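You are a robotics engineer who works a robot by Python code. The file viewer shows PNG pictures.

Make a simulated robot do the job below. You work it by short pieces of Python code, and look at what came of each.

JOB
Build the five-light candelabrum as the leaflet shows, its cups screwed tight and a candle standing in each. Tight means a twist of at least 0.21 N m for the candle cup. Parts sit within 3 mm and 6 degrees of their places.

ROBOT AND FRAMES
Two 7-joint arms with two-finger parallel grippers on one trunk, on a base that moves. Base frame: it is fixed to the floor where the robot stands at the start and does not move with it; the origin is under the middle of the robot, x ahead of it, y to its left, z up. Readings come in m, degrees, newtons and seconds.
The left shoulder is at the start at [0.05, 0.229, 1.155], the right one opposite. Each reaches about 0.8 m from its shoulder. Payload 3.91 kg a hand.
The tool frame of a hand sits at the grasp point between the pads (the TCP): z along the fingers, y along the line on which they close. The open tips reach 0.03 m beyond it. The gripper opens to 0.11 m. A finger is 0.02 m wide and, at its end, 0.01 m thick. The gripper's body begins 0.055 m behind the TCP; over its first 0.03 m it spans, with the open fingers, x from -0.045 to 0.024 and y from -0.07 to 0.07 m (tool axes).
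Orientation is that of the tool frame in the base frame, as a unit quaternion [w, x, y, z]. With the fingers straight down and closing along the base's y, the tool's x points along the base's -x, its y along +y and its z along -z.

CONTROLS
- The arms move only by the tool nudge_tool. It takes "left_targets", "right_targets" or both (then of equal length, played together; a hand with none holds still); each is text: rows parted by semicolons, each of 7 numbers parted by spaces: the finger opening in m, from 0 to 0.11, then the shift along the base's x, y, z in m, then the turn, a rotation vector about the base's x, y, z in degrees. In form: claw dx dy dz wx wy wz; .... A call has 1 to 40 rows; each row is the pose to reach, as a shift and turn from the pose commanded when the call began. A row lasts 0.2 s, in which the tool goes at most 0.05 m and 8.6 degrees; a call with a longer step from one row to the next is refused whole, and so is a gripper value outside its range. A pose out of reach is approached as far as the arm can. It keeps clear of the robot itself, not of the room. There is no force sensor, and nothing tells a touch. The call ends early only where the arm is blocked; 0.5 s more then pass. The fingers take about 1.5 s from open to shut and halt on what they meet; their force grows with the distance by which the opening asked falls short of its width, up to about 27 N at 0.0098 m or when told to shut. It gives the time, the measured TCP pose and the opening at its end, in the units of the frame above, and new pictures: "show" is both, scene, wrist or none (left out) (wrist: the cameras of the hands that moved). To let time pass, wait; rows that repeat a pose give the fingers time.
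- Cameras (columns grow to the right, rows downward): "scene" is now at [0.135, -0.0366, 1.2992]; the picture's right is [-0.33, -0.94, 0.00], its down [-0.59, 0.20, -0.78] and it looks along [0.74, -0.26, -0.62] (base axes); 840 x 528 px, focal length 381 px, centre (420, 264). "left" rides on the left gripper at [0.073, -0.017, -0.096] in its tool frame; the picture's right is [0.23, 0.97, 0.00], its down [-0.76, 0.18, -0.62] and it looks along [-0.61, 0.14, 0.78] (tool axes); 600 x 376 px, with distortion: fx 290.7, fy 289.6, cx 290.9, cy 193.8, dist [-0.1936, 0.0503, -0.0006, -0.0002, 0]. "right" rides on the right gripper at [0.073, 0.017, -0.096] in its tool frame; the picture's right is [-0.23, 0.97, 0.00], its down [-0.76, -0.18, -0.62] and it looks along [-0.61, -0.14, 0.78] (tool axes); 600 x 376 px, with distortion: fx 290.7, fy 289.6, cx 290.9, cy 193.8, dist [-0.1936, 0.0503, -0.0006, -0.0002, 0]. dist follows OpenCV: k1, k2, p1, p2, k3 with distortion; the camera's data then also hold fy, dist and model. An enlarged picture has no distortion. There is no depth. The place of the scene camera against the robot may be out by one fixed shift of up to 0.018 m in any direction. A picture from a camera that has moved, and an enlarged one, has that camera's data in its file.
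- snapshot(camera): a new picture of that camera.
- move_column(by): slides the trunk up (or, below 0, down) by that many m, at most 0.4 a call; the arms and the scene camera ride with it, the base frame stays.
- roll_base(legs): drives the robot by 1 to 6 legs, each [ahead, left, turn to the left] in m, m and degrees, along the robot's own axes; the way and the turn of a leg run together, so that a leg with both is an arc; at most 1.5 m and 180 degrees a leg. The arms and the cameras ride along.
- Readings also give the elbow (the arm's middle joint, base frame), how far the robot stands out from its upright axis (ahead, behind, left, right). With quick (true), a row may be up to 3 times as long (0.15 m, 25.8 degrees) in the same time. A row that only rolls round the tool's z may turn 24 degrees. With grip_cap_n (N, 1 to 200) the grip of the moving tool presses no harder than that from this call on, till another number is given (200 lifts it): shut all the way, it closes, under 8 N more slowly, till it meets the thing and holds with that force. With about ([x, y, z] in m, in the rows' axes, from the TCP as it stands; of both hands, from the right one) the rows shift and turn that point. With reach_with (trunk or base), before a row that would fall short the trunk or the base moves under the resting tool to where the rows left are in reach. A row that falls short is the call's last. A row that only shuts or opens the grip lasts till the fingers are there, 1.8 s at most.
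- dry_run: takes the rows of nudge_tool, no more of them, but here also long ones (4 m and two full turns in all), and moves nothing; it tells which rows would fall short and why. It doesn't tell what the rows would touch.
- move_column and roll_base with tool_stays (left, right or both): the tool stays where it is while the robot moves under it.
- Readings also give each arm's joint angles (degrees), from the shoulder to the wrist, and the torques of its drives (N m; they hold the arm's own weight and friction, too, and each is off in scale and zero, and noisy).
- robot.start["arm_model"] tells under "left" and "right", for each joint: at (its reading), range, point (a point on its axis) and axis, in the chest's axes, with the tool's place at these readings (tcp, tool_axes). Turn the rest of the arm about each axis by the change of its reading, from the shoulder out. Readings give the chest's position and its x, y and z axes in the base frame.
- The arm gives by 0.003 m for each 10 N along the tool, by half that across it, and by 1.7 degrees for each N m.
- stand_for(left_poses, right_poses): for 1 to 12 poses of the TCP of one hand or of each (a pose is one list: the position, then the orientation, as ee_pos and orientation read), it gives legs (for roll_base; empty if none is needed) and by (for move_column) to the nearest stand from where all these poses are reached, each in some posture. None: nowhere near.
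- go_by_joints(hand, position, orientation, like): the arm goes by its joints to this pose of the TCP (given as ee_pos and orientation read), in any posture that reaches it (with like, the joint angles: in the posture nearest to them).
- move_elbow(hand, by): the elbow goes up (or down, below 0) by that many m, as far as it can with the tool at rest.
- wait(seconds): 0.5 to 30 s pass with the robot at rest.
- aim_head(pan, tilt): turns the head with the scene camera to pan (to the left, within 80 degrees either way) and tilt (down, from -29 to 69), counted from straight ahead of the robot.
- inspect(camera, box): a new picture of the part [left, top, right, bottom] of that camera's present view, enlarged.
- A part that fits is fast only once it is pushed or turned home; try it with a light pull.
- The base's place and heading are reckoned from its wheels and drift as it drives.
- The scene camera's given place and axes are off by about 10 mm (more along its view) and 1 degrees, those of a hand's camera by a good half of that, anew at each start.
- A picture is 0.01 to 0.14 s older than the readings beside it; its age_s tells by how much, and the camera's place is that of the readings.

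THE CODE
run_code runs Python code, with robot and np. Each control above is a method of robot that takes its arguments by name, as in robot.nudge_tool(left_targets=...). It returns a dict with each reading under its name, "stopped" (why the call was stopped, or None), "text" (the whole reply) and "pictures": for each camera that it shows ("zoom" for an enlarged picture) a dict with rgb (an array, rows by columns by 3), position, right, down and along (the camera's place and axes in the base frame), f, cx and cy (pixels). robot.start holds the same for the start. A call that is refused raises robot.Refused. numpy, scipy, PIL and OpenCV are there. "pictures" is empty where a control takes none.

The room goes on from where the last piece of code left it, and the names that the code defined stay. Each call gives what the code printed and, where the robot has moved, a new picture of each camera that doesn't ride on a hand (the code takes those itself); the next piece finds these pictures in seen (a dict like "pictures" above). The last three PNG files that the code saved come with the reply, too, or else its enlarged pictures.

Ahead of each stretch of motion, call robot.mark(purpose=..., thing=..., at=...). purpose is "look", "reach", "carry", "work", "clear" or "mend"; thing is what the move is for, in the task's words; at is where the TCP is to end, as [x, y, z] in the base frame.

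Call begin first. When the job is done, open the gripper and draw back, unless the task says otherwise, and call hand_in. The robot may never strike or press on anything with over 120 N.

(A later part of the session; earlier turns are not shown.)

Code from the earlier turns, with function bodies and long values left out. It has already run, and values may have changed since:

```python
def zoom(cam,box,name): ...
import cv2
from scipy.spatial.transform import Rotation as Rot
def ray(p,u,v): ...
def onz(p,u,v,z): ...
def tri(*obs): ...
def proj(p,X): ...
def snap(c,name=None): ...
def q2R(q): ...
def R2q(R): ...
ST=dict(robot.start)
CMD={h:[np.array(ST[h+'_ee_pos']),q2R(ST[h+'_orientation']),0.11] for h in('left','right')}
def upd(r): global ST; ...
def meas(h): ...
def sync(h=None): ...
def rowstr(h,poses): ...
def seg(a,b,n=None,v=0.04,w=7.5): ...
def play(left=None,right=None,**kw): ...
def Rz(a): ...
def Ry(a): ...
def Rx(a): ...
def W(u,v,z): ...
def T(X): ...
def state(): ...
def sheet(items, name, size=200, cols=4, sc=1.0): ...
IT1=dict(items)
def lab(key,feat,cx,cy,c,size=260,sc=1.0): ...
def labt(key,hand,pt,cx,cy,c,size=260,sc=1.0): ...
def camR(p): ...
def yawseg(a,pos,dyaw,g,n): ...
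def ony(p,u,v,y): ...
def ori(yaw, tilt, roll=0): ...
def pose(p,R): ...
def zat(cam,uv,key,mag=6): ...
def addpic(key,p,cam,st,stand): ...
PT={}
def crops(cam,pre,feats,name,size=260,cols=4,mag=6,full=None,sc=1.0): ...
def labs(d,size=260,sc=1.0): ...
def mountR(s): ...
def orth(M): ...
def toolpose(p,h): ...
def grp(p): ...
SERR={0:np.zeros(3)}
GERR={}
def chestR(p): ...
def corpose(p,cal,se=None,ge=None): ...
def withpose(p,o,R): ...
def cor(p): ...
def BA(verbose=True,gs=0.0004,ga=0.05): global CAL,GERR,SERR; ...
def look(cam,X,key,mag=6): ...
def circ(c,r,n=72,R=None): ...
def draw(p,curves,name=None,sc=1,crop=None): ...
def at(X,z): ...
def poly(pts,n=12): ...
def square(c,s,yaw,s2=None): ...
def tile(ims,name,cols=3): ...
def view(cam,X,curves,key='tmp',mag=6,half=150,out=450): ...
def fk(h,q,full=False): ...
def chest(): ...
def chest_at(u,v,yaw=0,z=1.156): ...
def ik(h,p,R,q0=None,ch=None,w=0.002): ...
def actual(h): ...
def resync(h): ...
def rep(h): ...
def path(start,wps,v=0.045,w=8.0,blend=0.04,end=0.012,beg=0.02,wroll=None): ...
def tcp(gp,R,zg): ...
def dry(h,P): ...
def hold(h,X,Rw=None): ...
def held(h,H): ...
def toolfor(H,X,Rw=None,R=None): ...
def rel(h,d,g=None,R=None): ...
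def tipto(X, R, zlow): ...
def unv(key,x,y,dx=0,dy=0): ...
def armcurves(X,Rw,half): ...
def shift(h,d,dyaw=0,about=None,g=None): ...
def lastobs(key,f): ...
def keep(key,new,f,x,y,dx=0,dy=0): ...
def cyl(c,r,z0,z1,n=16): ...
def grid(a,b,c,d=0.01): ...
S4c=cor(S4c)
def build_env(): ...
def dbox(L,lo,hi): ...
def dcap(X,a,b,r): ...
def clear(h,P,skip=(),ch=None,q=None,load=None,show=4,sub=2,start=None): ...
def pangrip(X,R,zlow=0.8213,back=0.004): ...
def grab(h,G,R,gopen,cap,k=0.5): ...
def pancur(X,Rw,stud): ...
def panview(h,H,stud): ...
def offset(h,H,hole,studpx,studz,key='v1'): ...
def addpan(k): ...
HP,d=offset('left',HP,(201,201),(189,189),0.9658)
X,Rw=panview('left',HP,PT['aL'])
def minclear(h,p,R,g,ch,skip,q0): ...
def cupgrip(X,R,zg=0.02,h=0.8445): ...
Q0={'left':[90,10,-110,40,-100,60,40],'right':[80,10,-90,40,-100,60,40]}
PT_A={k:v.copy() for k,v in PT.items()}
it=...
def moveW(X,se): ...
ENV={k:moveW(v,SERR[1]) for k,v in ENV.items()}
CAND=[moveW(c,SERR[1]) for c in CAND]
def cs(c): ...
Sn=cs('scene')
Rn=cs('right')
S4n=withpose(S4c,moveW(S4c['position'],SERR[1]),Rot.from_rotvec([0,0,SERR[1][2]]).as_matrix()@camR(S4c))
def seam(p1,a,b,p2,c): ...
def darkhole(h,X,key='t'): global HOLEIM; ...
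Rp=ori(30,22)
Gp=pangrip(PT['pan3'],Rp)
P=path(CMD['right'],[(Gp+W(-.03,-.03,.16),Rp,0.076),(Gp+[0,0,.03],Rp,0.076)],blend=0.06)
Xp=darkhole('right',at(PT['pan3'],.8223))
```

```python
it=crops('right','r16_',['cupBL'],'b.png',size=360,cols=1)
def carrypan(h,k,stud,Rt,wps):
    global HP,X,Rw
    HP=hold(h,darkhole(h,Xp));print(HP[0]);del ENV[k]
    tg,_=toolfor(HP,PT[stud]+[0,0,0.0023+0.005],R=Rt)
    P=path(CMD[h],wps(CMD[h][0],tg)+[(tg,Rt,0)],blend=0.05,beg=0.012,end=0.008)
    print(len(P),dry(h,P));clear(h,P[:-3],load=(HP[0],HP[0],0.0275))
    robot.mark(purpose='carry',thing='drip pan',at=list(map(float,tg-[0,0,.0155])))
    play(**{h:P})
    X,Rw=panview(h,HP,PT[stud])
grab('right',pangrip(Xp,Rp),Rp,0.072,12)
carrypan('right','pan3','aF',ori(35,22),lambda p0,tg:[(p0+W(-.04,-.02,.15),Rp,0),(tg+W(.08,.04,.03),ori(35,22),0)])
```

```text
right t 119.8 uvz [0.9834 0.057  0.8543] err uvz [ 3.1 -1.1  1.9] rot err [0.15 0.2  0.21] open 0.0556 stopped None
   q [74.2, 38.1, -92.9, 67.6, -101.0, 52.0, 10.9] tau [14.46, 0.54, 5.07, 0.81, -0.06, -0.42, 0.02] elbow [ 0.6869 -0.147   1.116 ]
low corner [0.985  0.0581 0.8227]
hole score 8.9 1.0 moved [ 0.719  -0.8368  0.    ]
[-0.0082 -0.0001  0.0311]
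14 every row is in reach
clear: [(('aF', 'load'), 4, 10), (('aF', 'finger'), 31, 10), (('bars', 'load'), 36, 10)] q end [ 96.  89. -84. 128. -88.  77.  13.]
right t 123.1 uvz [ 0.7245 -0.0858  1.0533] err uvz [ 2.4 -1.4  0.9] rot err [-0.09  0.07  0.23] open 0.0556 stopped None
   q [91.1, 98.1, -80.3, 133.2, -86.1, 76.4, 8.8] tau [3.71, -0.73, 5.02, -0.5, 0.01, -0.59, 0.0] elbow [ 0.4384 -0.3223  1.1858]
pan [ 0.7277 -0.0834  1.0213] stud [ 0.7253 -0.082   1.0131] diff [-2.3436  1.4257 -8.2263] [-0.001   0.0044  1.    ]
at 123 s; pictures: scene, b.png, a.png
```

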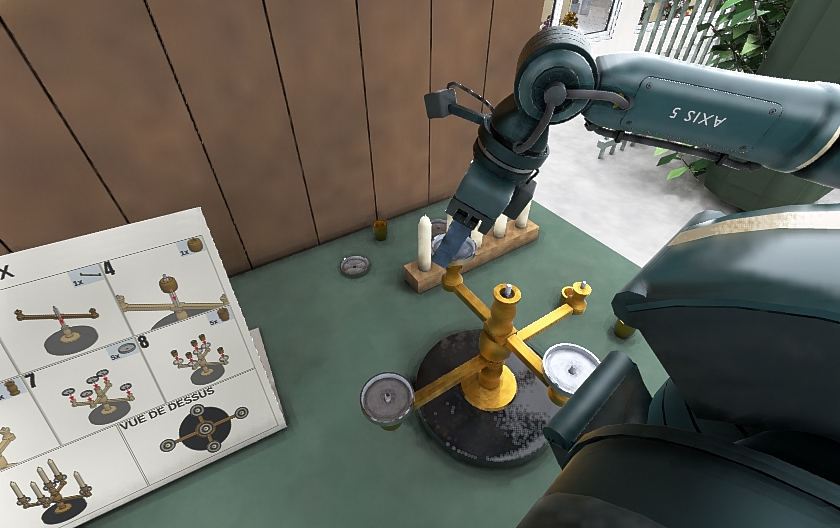

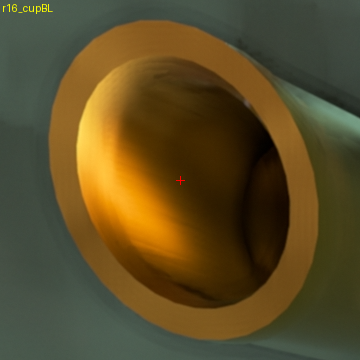

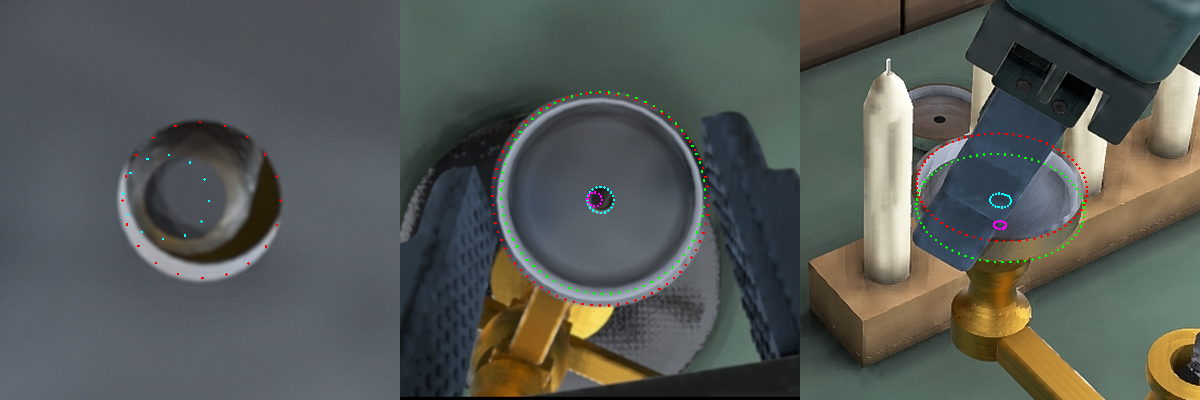

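```python
lab('r16_cupBL','cupBL',183.5,179.5,IT1['r16_cupBL'],360)
HP,d=offset('right',HP,(199,201),(186,197),1.0131)
dd=at(d,0)
r=play(right=[rel('right',dd*0.8+[0,0,-.002]),rel('right',dd*0.8+[0,0,-.004])])
X,Rw=panview('right',HP,PT['aF'])
```

```text
hole [ 0.7276 -0.0833  1.0213] stud [ 0.7257 -0.0828  1.0131] d [-1.8973  0.4968 -8.2279]
right t 123.7 uvz [ 0.7208 -0.0849  1.0499] err uvz [ 0.3 -0.9  1.5] rot err [-0.1   0.06  0.12] open 0.0556 stopped None
   q [90.6, 98.6, -80.7, 133.6, -86.6, 75.6, 8.8] tau [3.41, -0.32, 4.81, -0.53, -0.11, -0.57, -0.02] elbow [ 0.436  -0.3195  1.1865]
pan [ 0.724  -0.0824  1.0179] stud [ 0.7253 -0.082   1.0131] diff [ 1.3546  0.4619 -4.8181] [-0.0012  0.0047  1.    ]
at 124 s; pictures: scene, a.png
```

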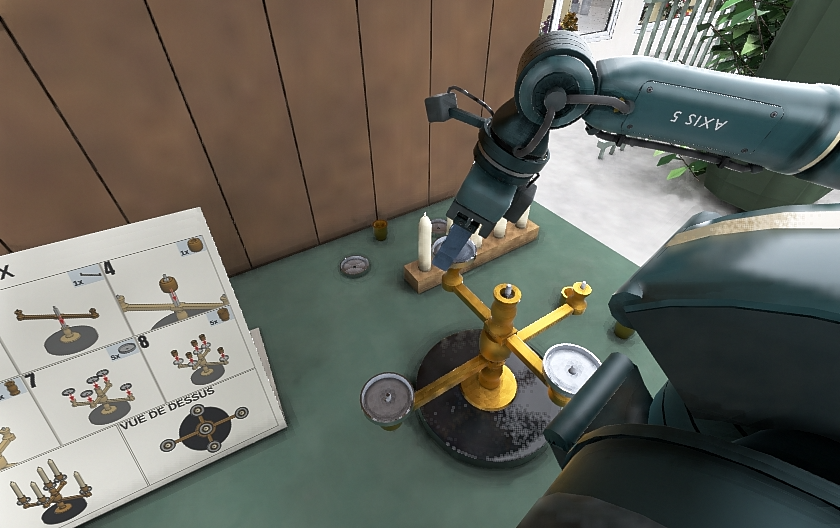

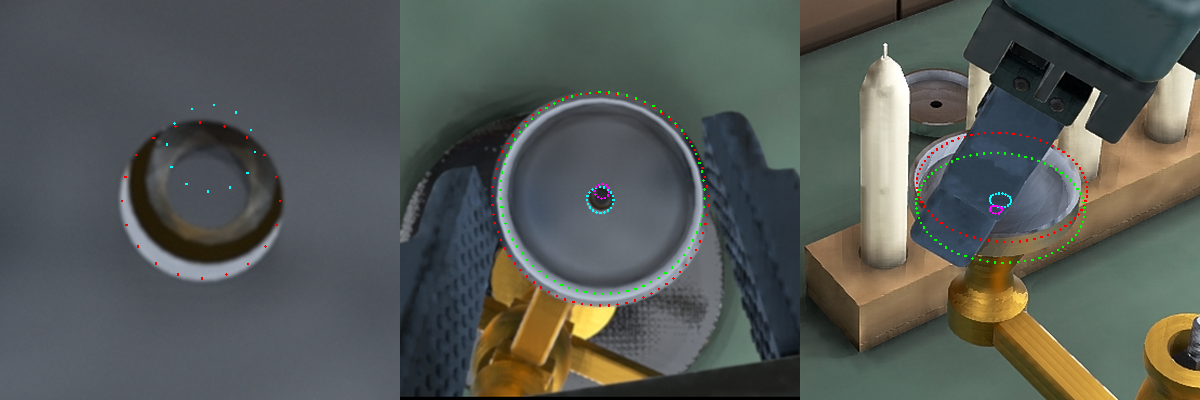

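```python
def seatpan(h,stud,hole,spx,extra=0.0):
    global HP,X,Rw
    HP,d=offset(h,HP,hole,spx,PT[stud][2]);dd=at(d,0);D=-d[2]+0.0078+extra
    zs=list(np.arange(0.003,D-0.002,0.003))+[D-0.001,D]
    play(**{h:[rel(h,dd+[0,0,-z]) for z in zs]})
    X,Rw=panview(h,HP,PT[stud])
seatpan('right','aF',(201,201),(208,187))
```

```text
hole [ 0.724  -0.0824  1.0179] stud [ 0.7236 -0.0826  1.0131] d [-0.3407 -0.113  -4.8181]
right t 124.9 uvz [ 0.7221 -0.0856  1.0378] err uvz [ 1.8 -1.5  2.1] rot err [-0.18  0.12  0.09] open 0.0556 stopped None
   q [89.1, 99.0, -82.1, 134.1, -88.4, 73.3, 8.9] tau [3.24, -1.02, 4.65, -0.22, -0.17, -0.6, 0.06] elbow [ 0.4347 -0.3197  1.1851]
pan [ 0.7252 -0.0832  1.0059] stud [ 0.7253 -0.082   1.0131] diff [0.1389 1.2378 7.2456] [0.0002 0.0057 1.    ]
at 125 s; pictures: scene, a.png
```

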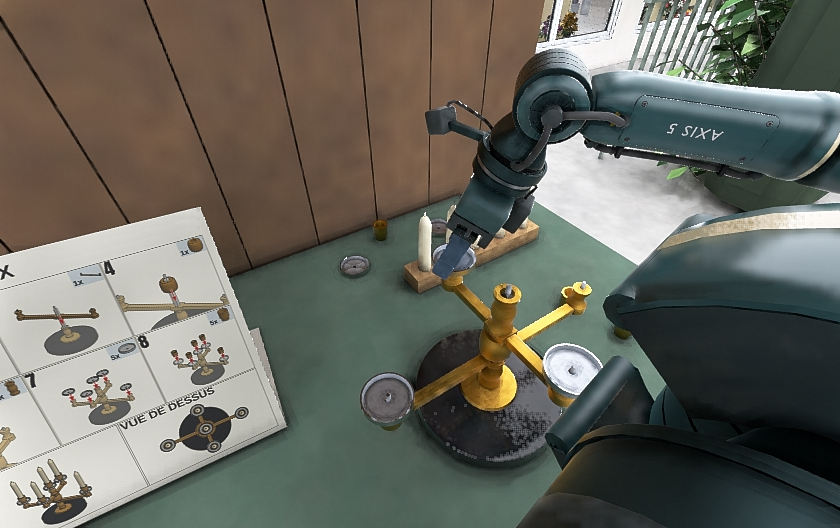

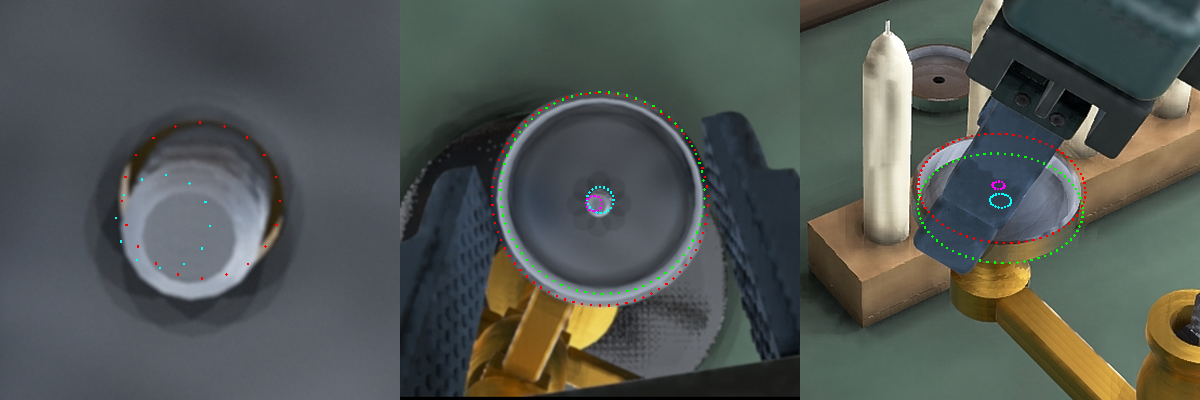

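```python
def letgo(h,thing,g,dz=0.0006,up=0.045):
    robot.mark(purpose='clear',thing=thing,at=list(map(float,CMD[h][0]+[0,0,up])))
    play(**{h:([rel(h,[0,0,-dz])] if dz else [])+[rel(h,[0,0,-dz],g)]})
letgo('right','drip pan',0.075);addpan('aF')
Rp=ori(15,22)
Gp=pangrip(PT['pan4'],Rp)
robot.mark(purpose='reach',thing='drip pan',at=list(map(float,Gp)))
P=path(CMD['right'],[rel('right',W(0.003,0,.045)),(W(.82,-.03,1.075),ori(25,22),0.076),(Gp+W(-.01,.01,.14),Rp,0.076),(Gp+[0,0,.03],Rp,0.076)],blend=0.04)
print(len(P),dry('right',P));clear('right',P+[(Gp,Rp,.07)],skip=('pan4',),show=7)
```

```text
right t 125.6 uvz [ 0.7215 -0.086   1.0368] err uvz [ 1.3 -1.9  1.7] rot err [-0.12 -0.01  0.08] open 0.0747 stopped None
   q [88.9, 98.9, -82.2, 134.1, -88.6, 73.1, 8.9] tau [3.45, -0.05, 4.71, -0.16, -0.07, -0.46, 0.01] elbow [ 0.4333 -0.32    1.1831]
12 every row is in reach
clear: [(('pan_aF', 'finger'), 9, 0), (('aF', 'finger'), 26, 0), (('pan_aF', 'fore'), 32, 12), (('cand0', 'body'), 37, 12), (('cupB', 'finger'), 38, 12), (('cand0', 'box'), 40, 12)] q end [  72.   51.  -88.   75. -106.   55.   21.]
at 126 s; pictures: scene
```

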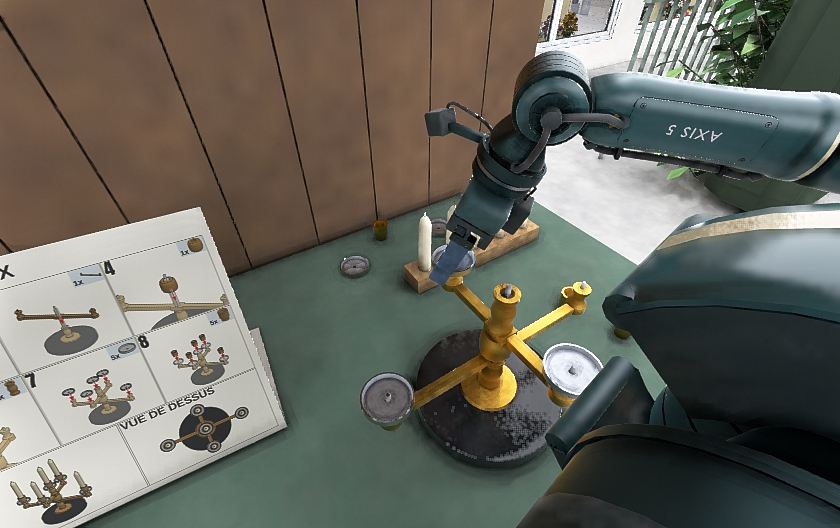

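```python
r=play(right=P)
Xp=darkhole('right',at(PT['pan4'],.8223));HOLEIM.save('b.png')
assert np.linalg.norm(Xp-at(PT['pan4'],.8223))<0.004
grab('right',pangrip(Xp,Rp),Rp,0.072,12,k=0.3)
carrypan('right','pan4','aR',ori(35,22),lambda p0,tg:[(p0+W(-.015,.0,.215),Rp,0),(tg+W(.13,.0,.075),ori(30,22),0),(tg+W(.02,0,.035),ori(35,22),0)])
```

```text
right t 128.5 uvz [ 0.9758 -0.0474  0.8828] err uvz [ 3.1 -0.2 -0. ] rot err [0.24 0.07 0.08] open 0.0753 stopped None
   q [76.7, 51.3, -92.7, 74.6, -102.4, 54.4, 20.8] tau [12.85, 1.46, 5.43, 0.98, -0.21, -0.48, 0.06] elbow [ 0.6542 -0.2067  1.1384]
hole score 10.0 1.0 moved [ 0.1971 -0.566   0.    ]
right t 131.2 uvz [ 0.9765 -0.0492  0.8527] err uvz [ 4.5 -1.6 -0.1] rot err [ 0.18  0.11 -0.2 ] open 0.0535 stopped None
   q [73.6, 50.0, -93.1, 72.1, -103.1, 51.1, 20.3] tau [12.93, 1.25, 5.25, 0.63, -0.1, -0.4, 0.02] elbow [ 0.6536 -0.2007  1.1261]
low corner [ 0.9783 -0.0486  0.8212]
hole score 9.3 1.0 moved [ 1.6957 -1.985   0.    ]
[-0.0077  0.0001  0.0297]
18 every row is in reach
clear: [(('aR', 'load'), 20, 14), (('pan_aF', 'fore'), 38, 0), (('cand0', 'body'), 38, 0), (('cand0', 'box'), 39, 0)] q end [ 97. 121. -87. 123. -79.  80. -24.]
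right t 135.4 uvz [ 0.6259 -0.2327  1.0043] err uvz [ 0.8 -0.5  1.5] rot err [ 0.12 -0.16 -0.17] open 0.0535 stopped None
   q [97.1, 131.0, -94.0, 127.5, -81.6, 74.8, -31.2] tau [-2.18, -1.66, 4.79, 0.82, 0.11, -0.54, 0.01] elbow [ 0.268  -0.2804  1.1598]
pan [ 0.6293 -0.2304  0.9739] stud [ 0.6285 -0.23    0.9651] diff [-0.8465  0.4134 -8.8361] [-0.0053  0.002   1.    ]
at 135 s; pictures: scene, b.png, a.png
```

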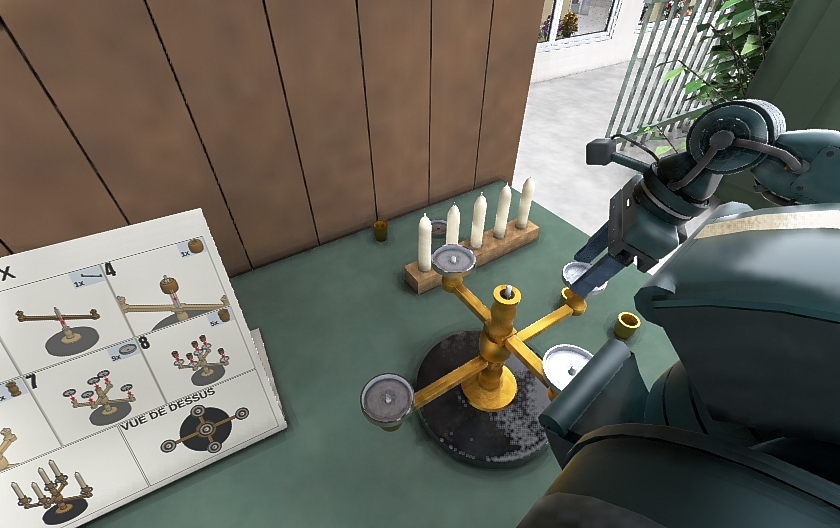

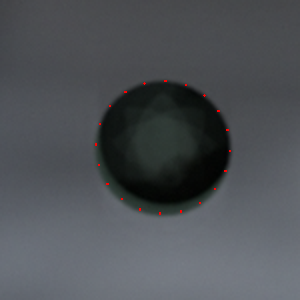

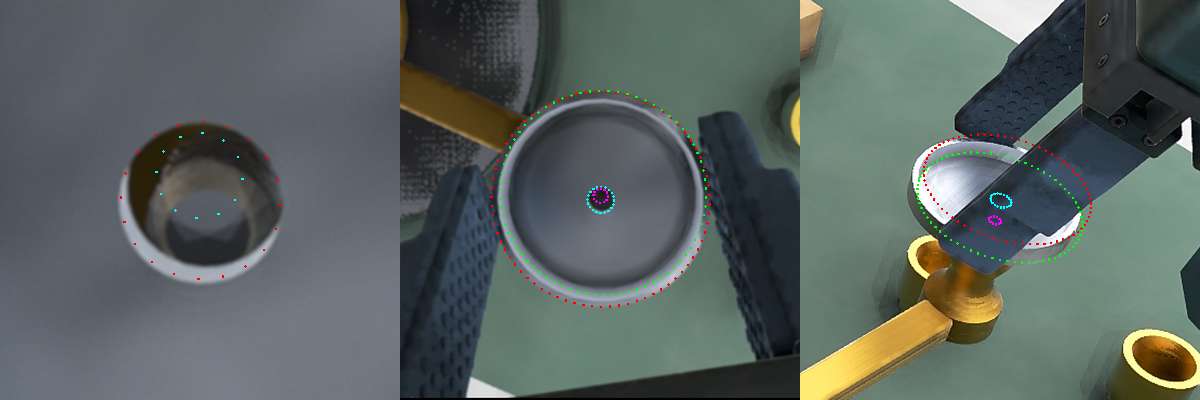

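```python
def trimpan(h,stud,hole,spx,k=0.95):
    global HP,X,Rw
    HP,d=offset(h,HP,hole,spx,PT[stud][2]);dd=at(d,0)*k;D=max(-d[2]-0.0048,0.001)
    play(**{h:[rel(h,dd*0.8+[0,0,-D/2]),rel(h,dd+[0,0,-D])]})
    X,Rw=panview(h,HP,PT[stud])
trimpan('right','aR',(201,203),(207,231))
```

```text
hole [ 0.6292 -0.2305  0.9739] stud [ 0.6262 -0.2314  0.9651] d [-3.0414 -0.8853 -8.8361]
right t 136.3 uvz [ 0.6237 -0.2345  1.001 ] err uvz [ 1.5 -1.4  2.2] rot err [ 0.16 -0.17 -0.27] open 0.0535 stopped None
   q [96.9, 131.9, -94.5, 127.6, -81.7, 74.4, -32.0] tau [-2.4, -1.88, 5.04, 0.74, 0.14, -0.52, 0.0] elbow [ 0.2642 -0.2763  1.1601]
pan [ 0.6271 -0.2322  0.9706] stud [ 0.6285 -0.23    0.9651] diff [ 1.389   2.2302 -5.529 ] [-0.0057  0.0015  1.    ]
at 136 s; pictures: scene, a.png
```

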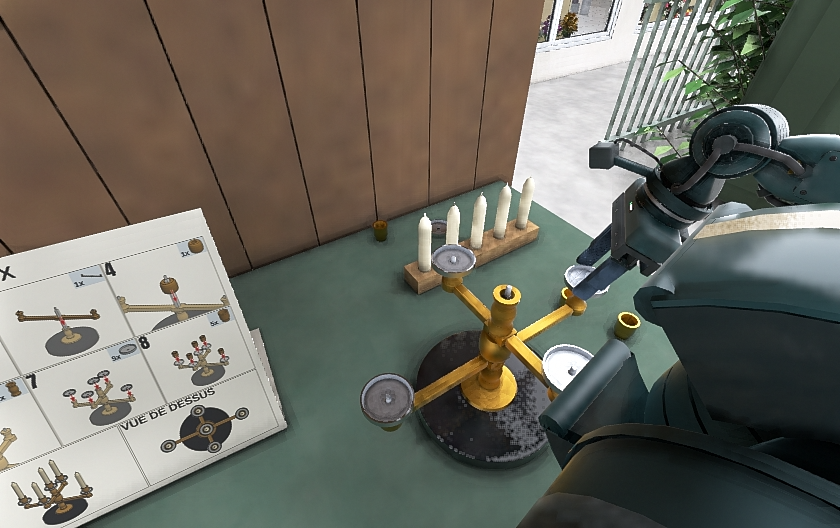

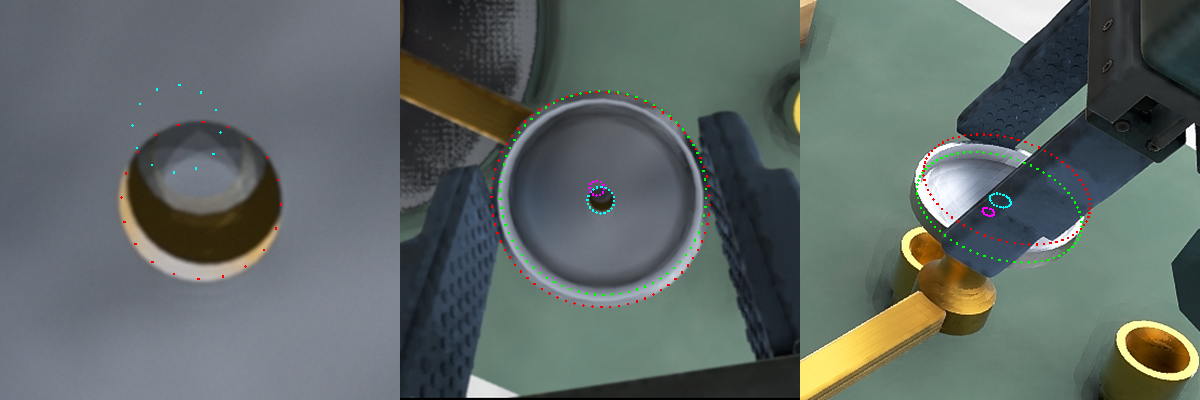

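```python
def seatpan(h,stud,hole,spx,extra=0.0,k=0.85):
    global HP,X,Rw
    HP,d=offset(h,HP,hole,spx,PT[stud][2]);dd=at(d,0)*k;D=-d[2]+0.0078+extra
    zs=([0.0012] if np.linalg.norm(dd)>0.0007 else [])+list(np.arange(0.003,D-0.002,0.003))+[D-0.001,D]
    play(**{h:[rel(h,dd+[0,0,-z]) for z in zs]})
    X,Rw=panview(h,HP,PT[stud])
seatpan('right','aR',(201,201),(199,155))
```

```text
hole [ 0.6271 -0.2322  0.9706] stud [ 0.6278 -0.2314  0.9651] d [ 0.7013  0.8382 -5.529 ]
right t 137.8 uvz [ 0.6248 -0.2344  0.9888] err uvz [ 2.  -2.   3.3] rot err [ 0.11 -0.08 -0.23] open 0.0535 stopped None
   q [96.5, 131.6, -97.0, 127.2, -83.0, 71.9, -32.6] tau [-2.88, -1.69, 3.63, 0.57, 0.08, -0.4, -0.04] elbow [ 0.2644 -0.2817  1.1611]
pan [ 0.6281 -0.2322  0.9584] stud [ 0.6285 -0.23    0.9651] diff [0.4058 2.1803 6.7221] [-0.004   0.0019  1.    ]
at 138 s; pictures: scene, a.png
```

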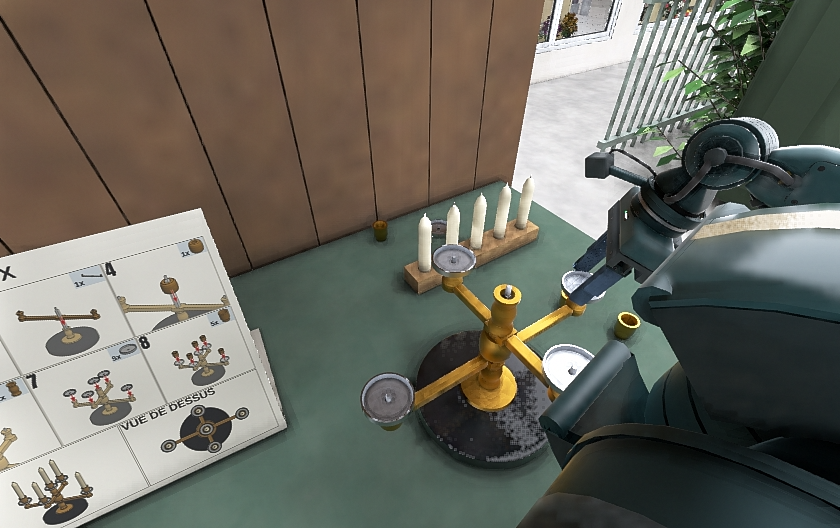

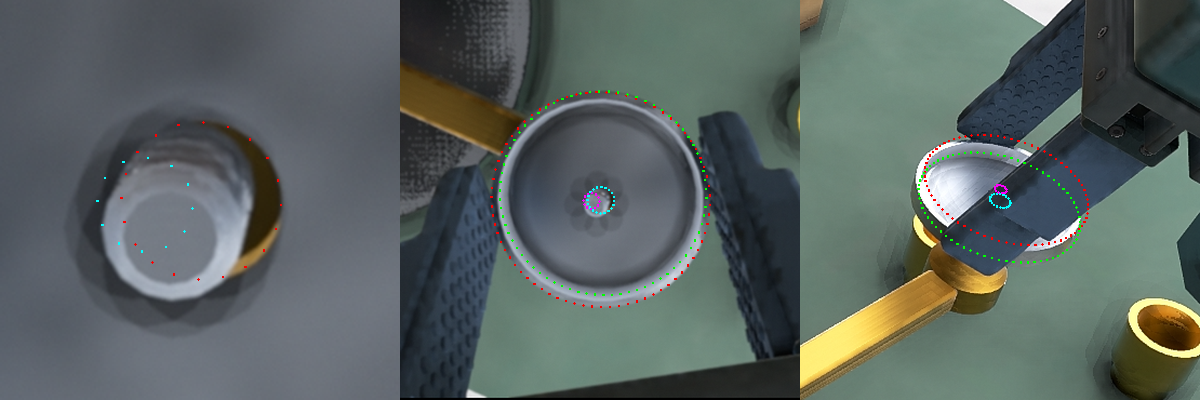

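```python
letgo('right','drip pan',0.075,dz=0);addpan('aR')
CMD['right'][0]=CMD['right'][0]+W(0.002,-0.00135,0.00125)
for yw,tl in((-30,15),(-30,17),(-20,15),(-10,15),(0,15),(-30,12)):
    R=ori(yw,tl);G=pangrip(PT['pan5'],R);m=minclear('right',G,R,.076,chest(),('pan5',),Q0['right']);print(yw,tl,round(m[0]*1000),m[1:4],m[4][:2],robot.dry_run(right_targets=rowstr('right',[(G+[0,0,.2],R,.076),(G,R,.076)]))['text'])
```

```text
right t 138.4 uvz [ 0.625  -0.2349  0.9854] err uvz [ 2.2 -2.5  0. ] rot err [ 0.16 -0.13 -0.1 ] open 0.0749 stopped None
   q [96.5, 131.6, -97.4, 127.2, -83.2, 71.6, -32.7] tau [-2.02, -1.36, 4.94, 1.02, 0.14, -0.4, 0.07] elbow [ 0.2629 -0.2792  1.161 ]
-30 15 28 ('body', 'cand2', np.float64(0.5912089651608035)) (array([ 73.,  48., -89.,  37., -95.,  61.,  30.]), 0.0) every row is in reach
-30 17 23 ('body', 'cand2', np.float64(0.5844803251478204)) (array([ 73.,  50., -90.,  42., -97.,  58.,  33.]), 0.0) every row is in reach
-20 15 22 ('box', 'cand2', np.float64(0.5909378416602703)) (array([ 72.,  49., -88.,  37., -93.,  60.,  18.]), 0.0) every row is in reach
-10 15 22 ('box', 'cand2', np.float64(0.592306170366035)) (array([ 71.,  49., -86.,  36., -91.,  60.,   5.]), 0.0) every row is in reach
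0 15 23 ('cam', 'wall', np.float64(0.5952613259782711)) (array([ 71.,  49., -83.,  34., -88.,  60.,  -8.]), 0.0) every row is in reach
-30 12 32 ('cam', 'wall', np.float64(0.6015647778475701)) (array([ 73.,  44., -87.,  28., -93.,  64.,  23.]), 0.0) every row is in reach
at 138 s; pictures: scene
```

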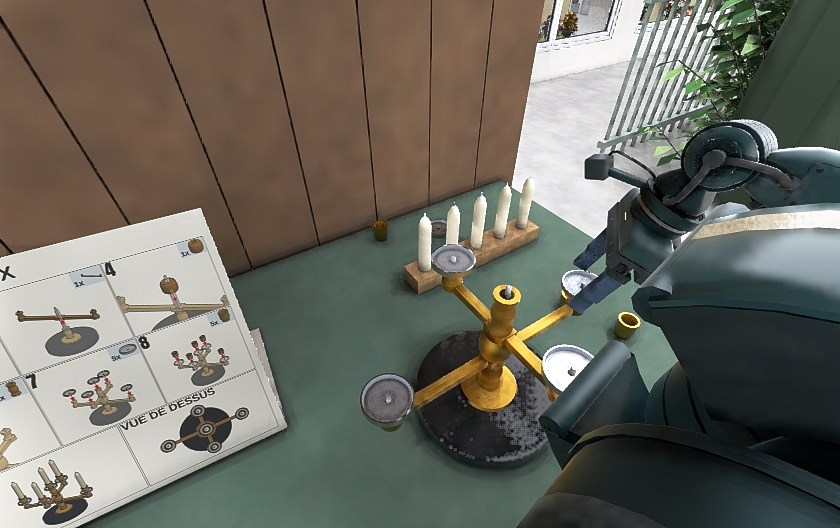

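```python
Rp=ori(-30,15)
Gp=pangrip(PT['pan5'],Rp,back=0.003)
robot.mark(purpose='reach',thing='drip pan',at=list(map(float,Gp)))
P=path(CMD['right'],[rel('right',W(0,0,.055)),(W(.78,-.25,1.06),ori(5,18),0.076),(Gp+W(-.005,0,.2),Rp,0.076),(Gp+[0,0,.03],Rp,0.076)],blend=0.045)
print(len(P),dry('right',P));clear('right',P+[(Gp,Rp,.07)],skip=('pan5',),show=8)
r=play(right=P);print(T(ST['chest position']))
Xp=darkhole('right',at(PT['pan5'],.8223));HOLEIM.save('a.png');snap('right','b.png');
```

```text
16 every row is in reach
clear: [(('pan_aR', 'finger'), 9, 0), (('aR', 'finger'), 25, 0), (('cand2', 'body'), 29, 16), (('cand2', 'box'), 32, 16), (('cand3', 'body'), 35, 16), (('cand1', 'box'), 37, 16), (('wall', 'cam'), 38, 15), (('cand2', 'wrist'), 39, 16)] q end [ 73.  49. -86.  39. -98.  63.  30.]
right t 142.0 uvz [ 0.9898 -0.2554  0.8812] err uvz [ 1.1 -0.3 -1.7] rot err [ 0.17 -0.21 -0.16] open 0.0749 stopped None
   q [73.6, 50.2, -83.4, 40.1, -99.6, 64.8, 30.4] tau [13.01, 2.24, 3.22, 0.65, -0.2, -0.32, 0.06] elbow [ 0.6551 -0.1999  1.1255]
[0.3346 0.2112 1.1873]
hole score 10.6 1.0 moved [ 0.7873 -0.7835  0.    ]
at 142 s; pictures: scene, a.png, b.png
```

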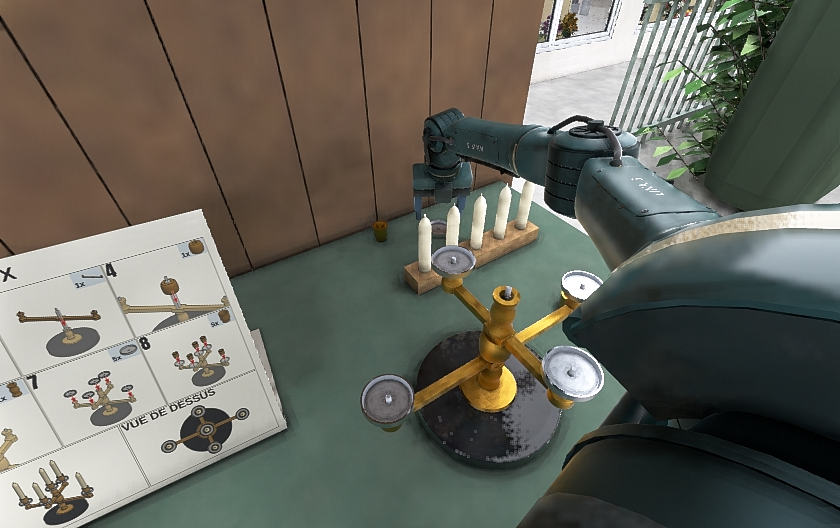

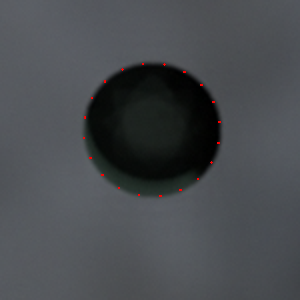

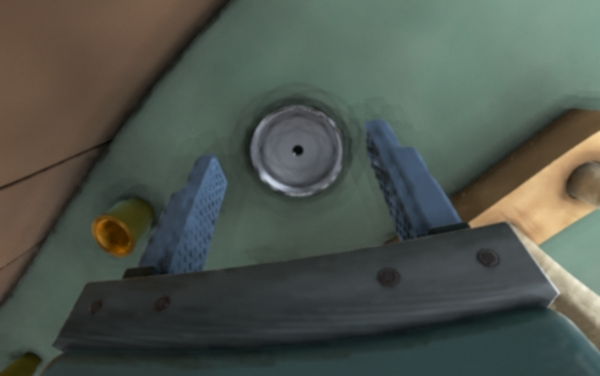

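```python
for yw in(60,80,100): print(yw,ik('right',PT['stem']+[0,0,.04],ori(yw,15),[100,110,-85,135,-70,90,-30]))
grab('right',pangrip(Xp,Rp,back=0.003),Rp,0.072,12,k=0.5)
carrypan('right','pan5','stem',ori(80,15),lambda p0,tg:[(p0+W(-.003,0,.215),Rp,0),(tg+W(.17,-.10,.04),ori(30,15),0),(tg+W(.02,-.02,.022),ori(76,15),0)])
```

```text
60 (array([102., 106., -80., 142., -71.,  91., -13.]), 0.0, 0.0, array([ 0.394, -0.318,  1.176]))
80 (array([103., 104., -81., 139., -67.,  93., -34.]), 0.0, 0.0, array([ 0.405, -0.318,  1.178]))
100 (array([103., 101., -83., 136., -65.,  96., -53.]), 0.0, 0.0, array([ 0.422, -0.319,  1.181]))
right t 144.7 uvz [ 0.989 -0.257  0.853] err uvz [-0.  -1.3 -0.7] rot err [ 0.15 -0.16 -0.2 ] open 0.0546 stopped None
   q [70.6, 47.7, -83.0, 35.7, -98.6, 61.6, 28.5] tau [13.21, 2.67, 3.02, 0.33, -0.11, -0.32, 0.03] elbow [ 0.6584 -0.1914  1.1155]
low corner [ 0.9874 -0.256   0.8214]
hole score 9.8 1.0 moved [-0.5091 -0.7804  0.    ]
[-0.007  -0.0002  0.0299]
23 every row is in reach
clear: [(('stem', 'load'), 5, 19), (('stem', 'finger'), 26, 19), (('cand2', 'body'), 31, 0), (('cand2', 'box'), 32, 0)] q end [ 99. 102. -76. 132. -68.  96. -32.]
right t 149.7 uvz [ 0.6305 -0.0817  1.0788] err uvz [-0.5  0.   0.3] rot err [-0.02  0.15  0.07] open 0.0546 stopped None
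   q [100.2, 104.8, -79.2, 139.2, -67.0, 93.1, -34.2] tau [1.68, -1.8, 3.94, -1.17, 0.23, -0.37, -0.03] elbow [ 0.4039 -0.3193  1.1754]
pan [ 0.6304 -0.0807  1.0481] stud [ 0.6309 -0.0808  1.0404] diff [ 0.5739 -0.0361 -7.6172] [-0.0001  0.0024  1.    ]
at 150 s; pictures: scene, a.png
```

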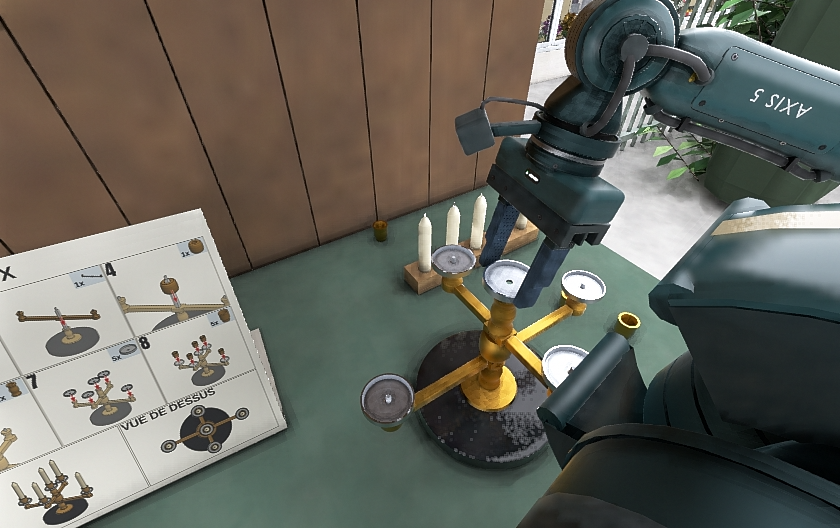

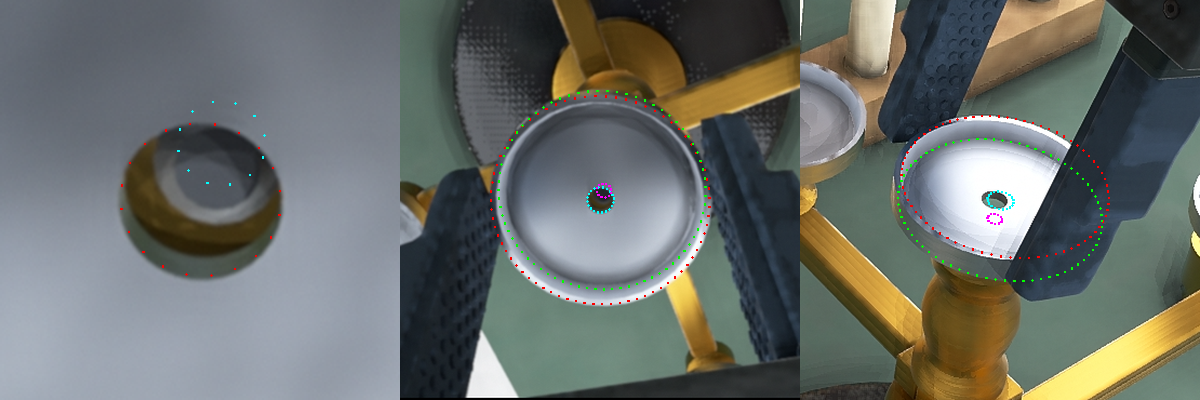

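```python
seatpan('right','stem',(201,201),(218,168),extra=0.0007)
```

```text
hole [ 0.6304 -0.0808  1.0481] stud [ 0.6303 -0.0818  1.0404] d [-0.0094 -1.0356 -7.6172]
right t 151.3 uvz [ 0.63   -0.084   1.0632] err uvz [-1.  -1.4  0.9] rot err [ 0.05  0.12 -0.03] open 0.0542 stopped None
   q [98.2, 106.0, -81.5, 139.8, -69.7, 90.2, -35.8] tau [0.73, -2.63, 3.21, -0.25, -0.01, -0.6, 0.03] elbow [ 0.3955 -0.3179  1.1781]
pan [ 0.6299 -0.083   1.0325] stud [ 0.6309 -0.0808  1.0404] diff [1.0713 2.2773 7.9499] [-0.0011  0.0014  1.    ]
at 151 s; pictures: scene, a.png
```

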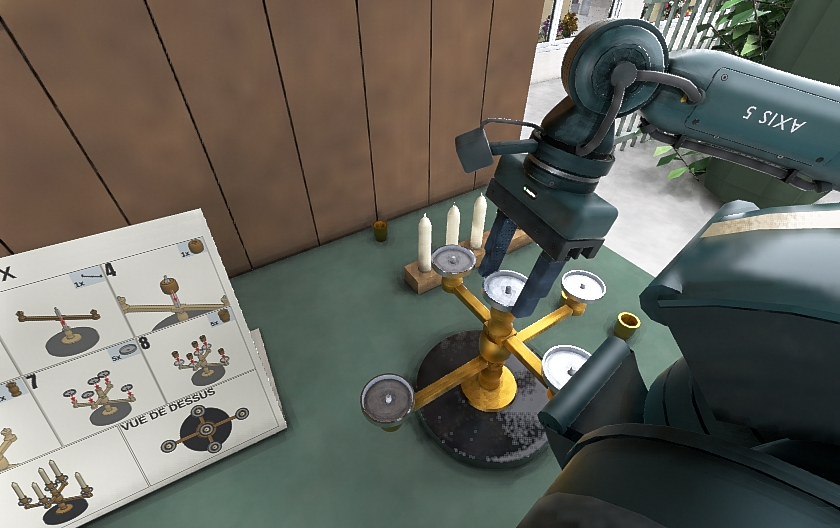

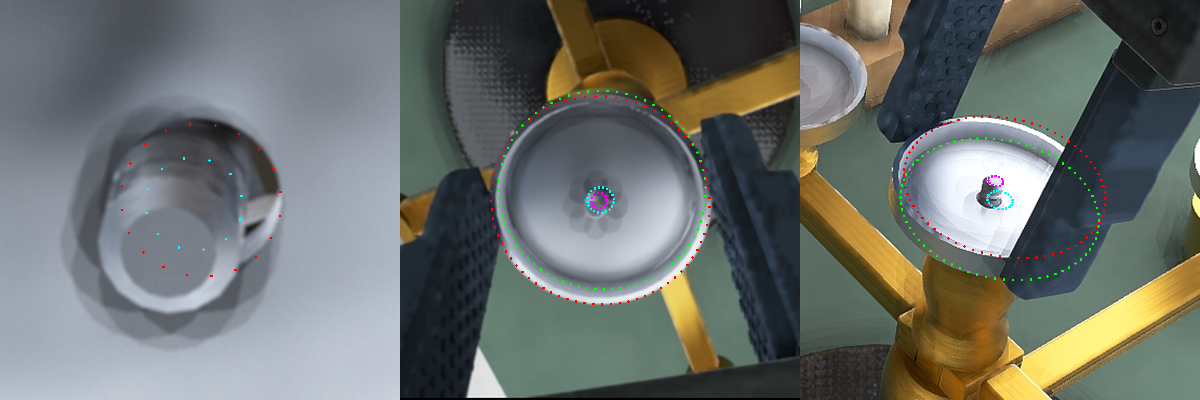

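```python
letgo('right','drip pan',0.075,dz=0);addpan('stem')
print(robot.snapshot(camera='right').keys())
def vgrip(X,yaw,ztop=0.855): return at(X,ztop+0.009),ori(yaw,0)
for k in('cupR1','cupR2'):
    for yw in(-75,-57,-40,0,30,75,120,160,170):
        G,R=vgrip(PT[k],yw);m=minclear('right',G,R,.05,chest(),(k,),[80,120,-95,110,-95,70,-yw]);print(k,yw,round(m[0]*1000),m[1:3],m[4])
print(ik('left',PT['aL']+[0,0,.04],ori(0,0),[95,0,-95,90,-90,90,60]))
```

```text
right t 152.1 uvz [ 0.6312 -0.0833  1.0617] err uvz [ 0.2 -0.7 -0.7] rot err [ 0.05  0.08 -0.05] open 0.0752 stopped None
   q [98.1, 106.0, -81.6, 139.9, -70.0, 90.0, -35.8] tau [1.71, -2.13, 3.96, -0.79, 0.2, -0.27, 0.0] elbow [ 0.3955 -0.3179  1.1781]
dict_keys(['stopped', 'text', 'taken', 'pictures'])
cupR1 -75 11 ('box', 'pan_aR') (array([  76.,  103., -104.,  101.,  -92.,   63.,   82.]), 0.0, 0.0, array([ 0.411, -0.32 ,  1.191]))
cupR1 -57 16 ('box', 'pan_aR') (array([  76.,  103., -104.,  101.,  -92.,   63.,   64.]), 0.0, 0.0, array([ 0.411, -0.32 ,  1.191]))
cupR1 -40 12 ('box', 'pan_aR') (array([  76.,  103., -104.,  101.,  -92.,   63.,   47.]), 0.0, 0.0, array([ 0.411, -0.32 ,  1.191]))
cupR1 0 0 ('body', 'pan_aR') (array([  76.,  103., -104.,  101.,  -92.,   63.,    7.]), 0.0, 0.0, array([ 0.411, -0.32 ,  1.191]))
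cupR1 30 0 ('body', 'pan_aR') (array([  76.,  103., -104.,  101.,  -92.,   63.,  -23.]), 0.0, 0.0, array([ 0.411, -0.32 ,  1.191]))
cupR1 75 9 ('body', 'pan_aR') (array([  76.,  103., -104.,  101.,  -92.,   63.,  -68.]), 0.0, 0.0, array([ 0.411, -0.32 ,  1.191]))
cupR1 120 -18 ('cam', 'pan_aR') (array([  76.,  103., -104.,  101.,  -92.,   63., -113.]), 0.0, 0.0, array([ 0.411, -0.32 ,  1.191]))
cupR1 160 -12 ('cam', 'pan_aR') (array([  76.,  103., -104.,  101.,  -92.,   63., -153.]), 0.0, 0.0, array([ 0.411, -0.32 ,  1.191]))
cupR1 170 1 ('cam', 'pan_aR') (array([  76.,  103., -104.,  101.,  -92.,   63., -163.]), 0.0, 0.0, array([ 0.411, -0.32 ,  1.191]))
cupR2 -75 34 ('box', 'pan_aR') (array([  79.,  118., -109.,  107.,  -94.,   60.,   72.]), 0.0, 0.0, array([ 0.331, -0.307,  1.203]))
cupR2 -57 21 ('body', 'pan_aR') (array([  79.,  118., -109.,  107.,  -94.,   60.,   54.]), 0.0, 0.0, array([ 0.331, -0.307,  1.203]))
cupR2 -40 12 ('body', 'pan_aR') (array([  79.,  118., -109.,  107.,  -94.,   60.,   37.]), 0.0, 0.0, array([ 0.331, -0.307,  1.203]))
cupR2 0 12 ('body', 'pan_aR') (array([  79.,  118., -109.,  107.,  -94.,   60.,   -3.]), 0.0, 0.0, array([ 0.331, -0.307,  1.203]))
cupR2 30 34 ('body', 'pan_aR') (array([  79.,  118., -109.,  107.,  -94.,   60.,  -33.]), 0.0, 0.0, array([ 0.331, -0.307,  1.203]))
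cupR2 75 -16 ('cam', 'pan_aR') (array([  79.,  118., -109.,  107.,  -94.,   60.,  -78.]), 0.0, 0.0, array([ 0.331, -0.307,  1.203]))
cupR2 120 16 ('cam', 'pan_aR') (array([  79.,  118., -109.,  107.,  -94.,   60., -123.]), 0.0, 0.0, array([ 0.331, -0.307,  1.203]))
cupR2 160 16 ('body', 'pan_aR') (array([  79.,  118., -109.,  107.,  -94.,   60., -163.]), 0.0, 0.0, array([ 0.331, -0.307,  1.203]))
cupR2 170 15 ('body', 'pan_aR') (array([  66.,  117., -103.,  108.,  -90.,   54., -171.]), 1.3, 0.4, array([ 0.347, -0.309,  1.229]))
(array([ 94., -18., -91.,  87., -86.,  88.,  97.]), 0.0, 0.0, array([0.652, 0.369, 1.204]))
at 152 s; pictures: scene
```

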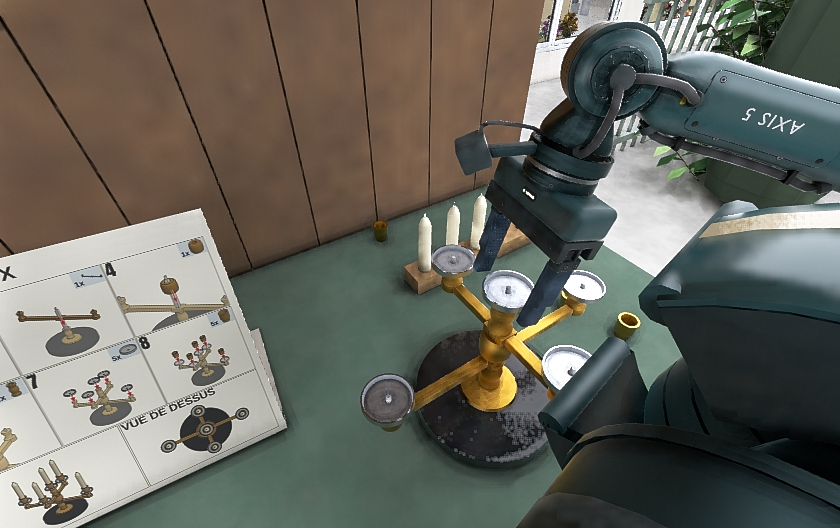

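```python
def fitcirc(p,X,radii,R=None,rng=0.004,sel=None,signs=None):
    g=cv2.GaussianBlur(p['rgb'].astype(np.float32),(0,0),1.5)
    gx=cv2.Sobel(g,cv2.CV_32F,1,0);gy=cv2.Sobel(g,cv2.CV_32F,0,1)
    c=proj(p,X);Cs=[];Ns=[]
    for r in radii:
        C=proj(p,circ(X,r,120,R));Tn=np.roll(C[:-1],-1,0)-np.roll(C[:-1],1,0);N=np.stack([Tn[:,1],-Tn[:,0]],1);N/=np.linalg.norm(N,axis=1)[:,None];C=C[:-1]
        m=np.ones(len(C),bool) if sel is None else sel(C-c)
        Cs.append(C[m]);Ns.append(N[m])
    C=np.concatenate(Cs);N=np.concatenate(Ns);n=int(rng*p['f']/((X-p['position'])@p['along']));ar=np.arange(-n,n+1);Sm=np.zeros((len(ar),len(ar)))
    for j,dy in enumerate(ar):
        xs=np.clip(np.round(C[None,:,0]+ar[:,None]-.5).astype(int),0,g.shape[1]-1);ys=np.clip(np.round(C[None,:,1]+dy+0*ar[:,None]-.5).astype(int),0,g.shape[0]-1)
        e=np.abs(gx[ys,xs]*N[None,:,0,None]+gy[ys,xs]*N[None,:,1,None]).sum(2);Sm[j]=np.sqrt(e).mean(1)
    Sm=cv2.GaussianBlur(Sm,(0,0),1.0);j,i=np.unravel_index(Sm.argmax(),Sm.shape)
    return (c[0]+ar[i],c[1]+ar[j]),float(Sm.max()/np.median(Sm))
def findcup(cam,X,key='t',mag=3.5,rng=0.005):
    p=look(cam,X,key,mag);uv,sc=fitcirc(p,X,[.016,.0125],rng=rng);Y=onz(p,*uv,X[2]);c=proj(p,X)
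    print('cup',cam,'score',round(sc,2),'moved',T(Y-X)*1000)
    global CUPIM
    CUPIM=draw(p,[circ(Y,.016,48),circ(Y,.0125,36)],None,crop=(int(c[0]-180),int(c[1]-180),int(c[0]+180),int(c[1]+180)))
    return Y
Gc,Rc_=vgrip(PT['cupR2'],30)
robot.mark(purpose='reach',thing='candle cup',at=list(map(float,Gc)))
P=path(CMD['right'],[rel('right',W(0,-.003,.045)),(W(.60,-.24,1.085),ori(45,5),0.06),(Gc+W(-.005,-.005,.17),Rc_,0.055),(Gc+[0,0,.04],Rc_,0.055)],blend=0.04)
print(len(P),dry('right',P));clear('right',P+[(Gc,Rc_,.05)],skip=('cupR2',),show=8)
r=play(right=P)
Xc=findcup('right',PT['cupR2']);CUPIM.save('a.png');snap('right','b.png');
```

```text
14 every row is in reach
clear: [(('pan_stem', 'finger'), 10, 0), (('stem', 'finger'), 26, 0), (('pan_aR', 'body'), 34, 13), (('pan_aN', 'finger'), 35, 0), (('pan_aF', 'finger'), 36, 0)] q end [  96.  123. -113.  109.  -99.   74.  -34.]
right t 155.3 uvz [ 0.5894 -0.339   0.9043] err uvz [-0.5  0.1  0.3] rot err [0.02 0.08 0.01] open 0.0548 stopped None
   q [85.8, 122.4, -105.6, 109.6, -94.4, 71.3, -34.1] tau [-1.73, 0.65, 5.42, 0.79, -0.07, -0.09, 0.05] elbow [ 0.3089 -0.3017  1.1927]
cup right score 2.57 moved [-1.7928 -1.075   0.    ]
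at 155 s; pictures: scene, a.png, b.png
```

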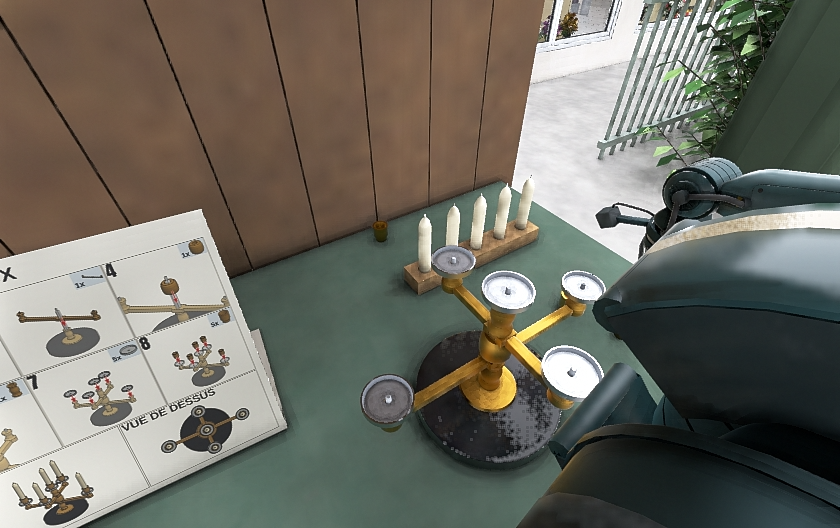

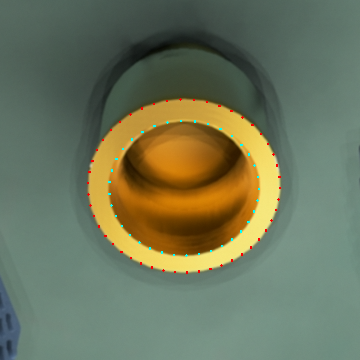

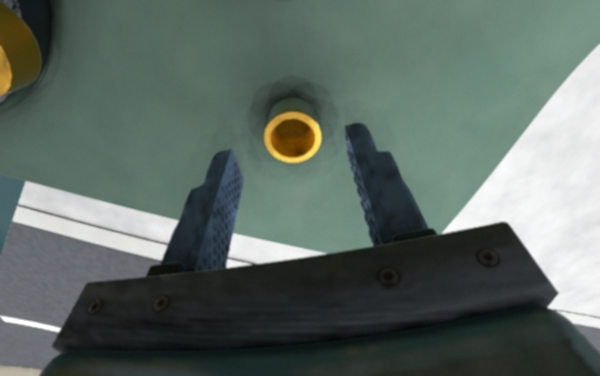

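```python
Gc,Rc_=vgrip(0.75*Xc+0.25*PT['cupR2'],30)
grab('right',Gc,Rc_,0.046,12,k=0.5)
Xc2=findcup('right',Xc,mag=3);CUPIM.save('a.png')
HC=hold('right',Xc2);print(HC[0]*1000)
del ENV['cupR2']
snap('right','b.png');
```

```text
right t 157.8 uvz [ 0.5876 -0.3406  0.8639] err uvz [-1.2 -0.7  0. ] rot err [ 0.02 -0.01  0.02] open 0.0298 stopped None
   q [86.3, 119.7, -113.4, 106.5, -96.1, 64.1, -33.8] tau [-1.06, 0.16, 4.82, 0.64, 0.0, -0.1, 0.01] elbow [ 0.3215 -0.3043  1.1874]
low corner [ 0.5789 -0.3456  0.8339]
cup right score 2.32 moved [-0.7241 -0.2204  0.    ]
[-0.0445 -0.3062  8.8517]
at 158 s; pictures: scene, a.png, b.png
```

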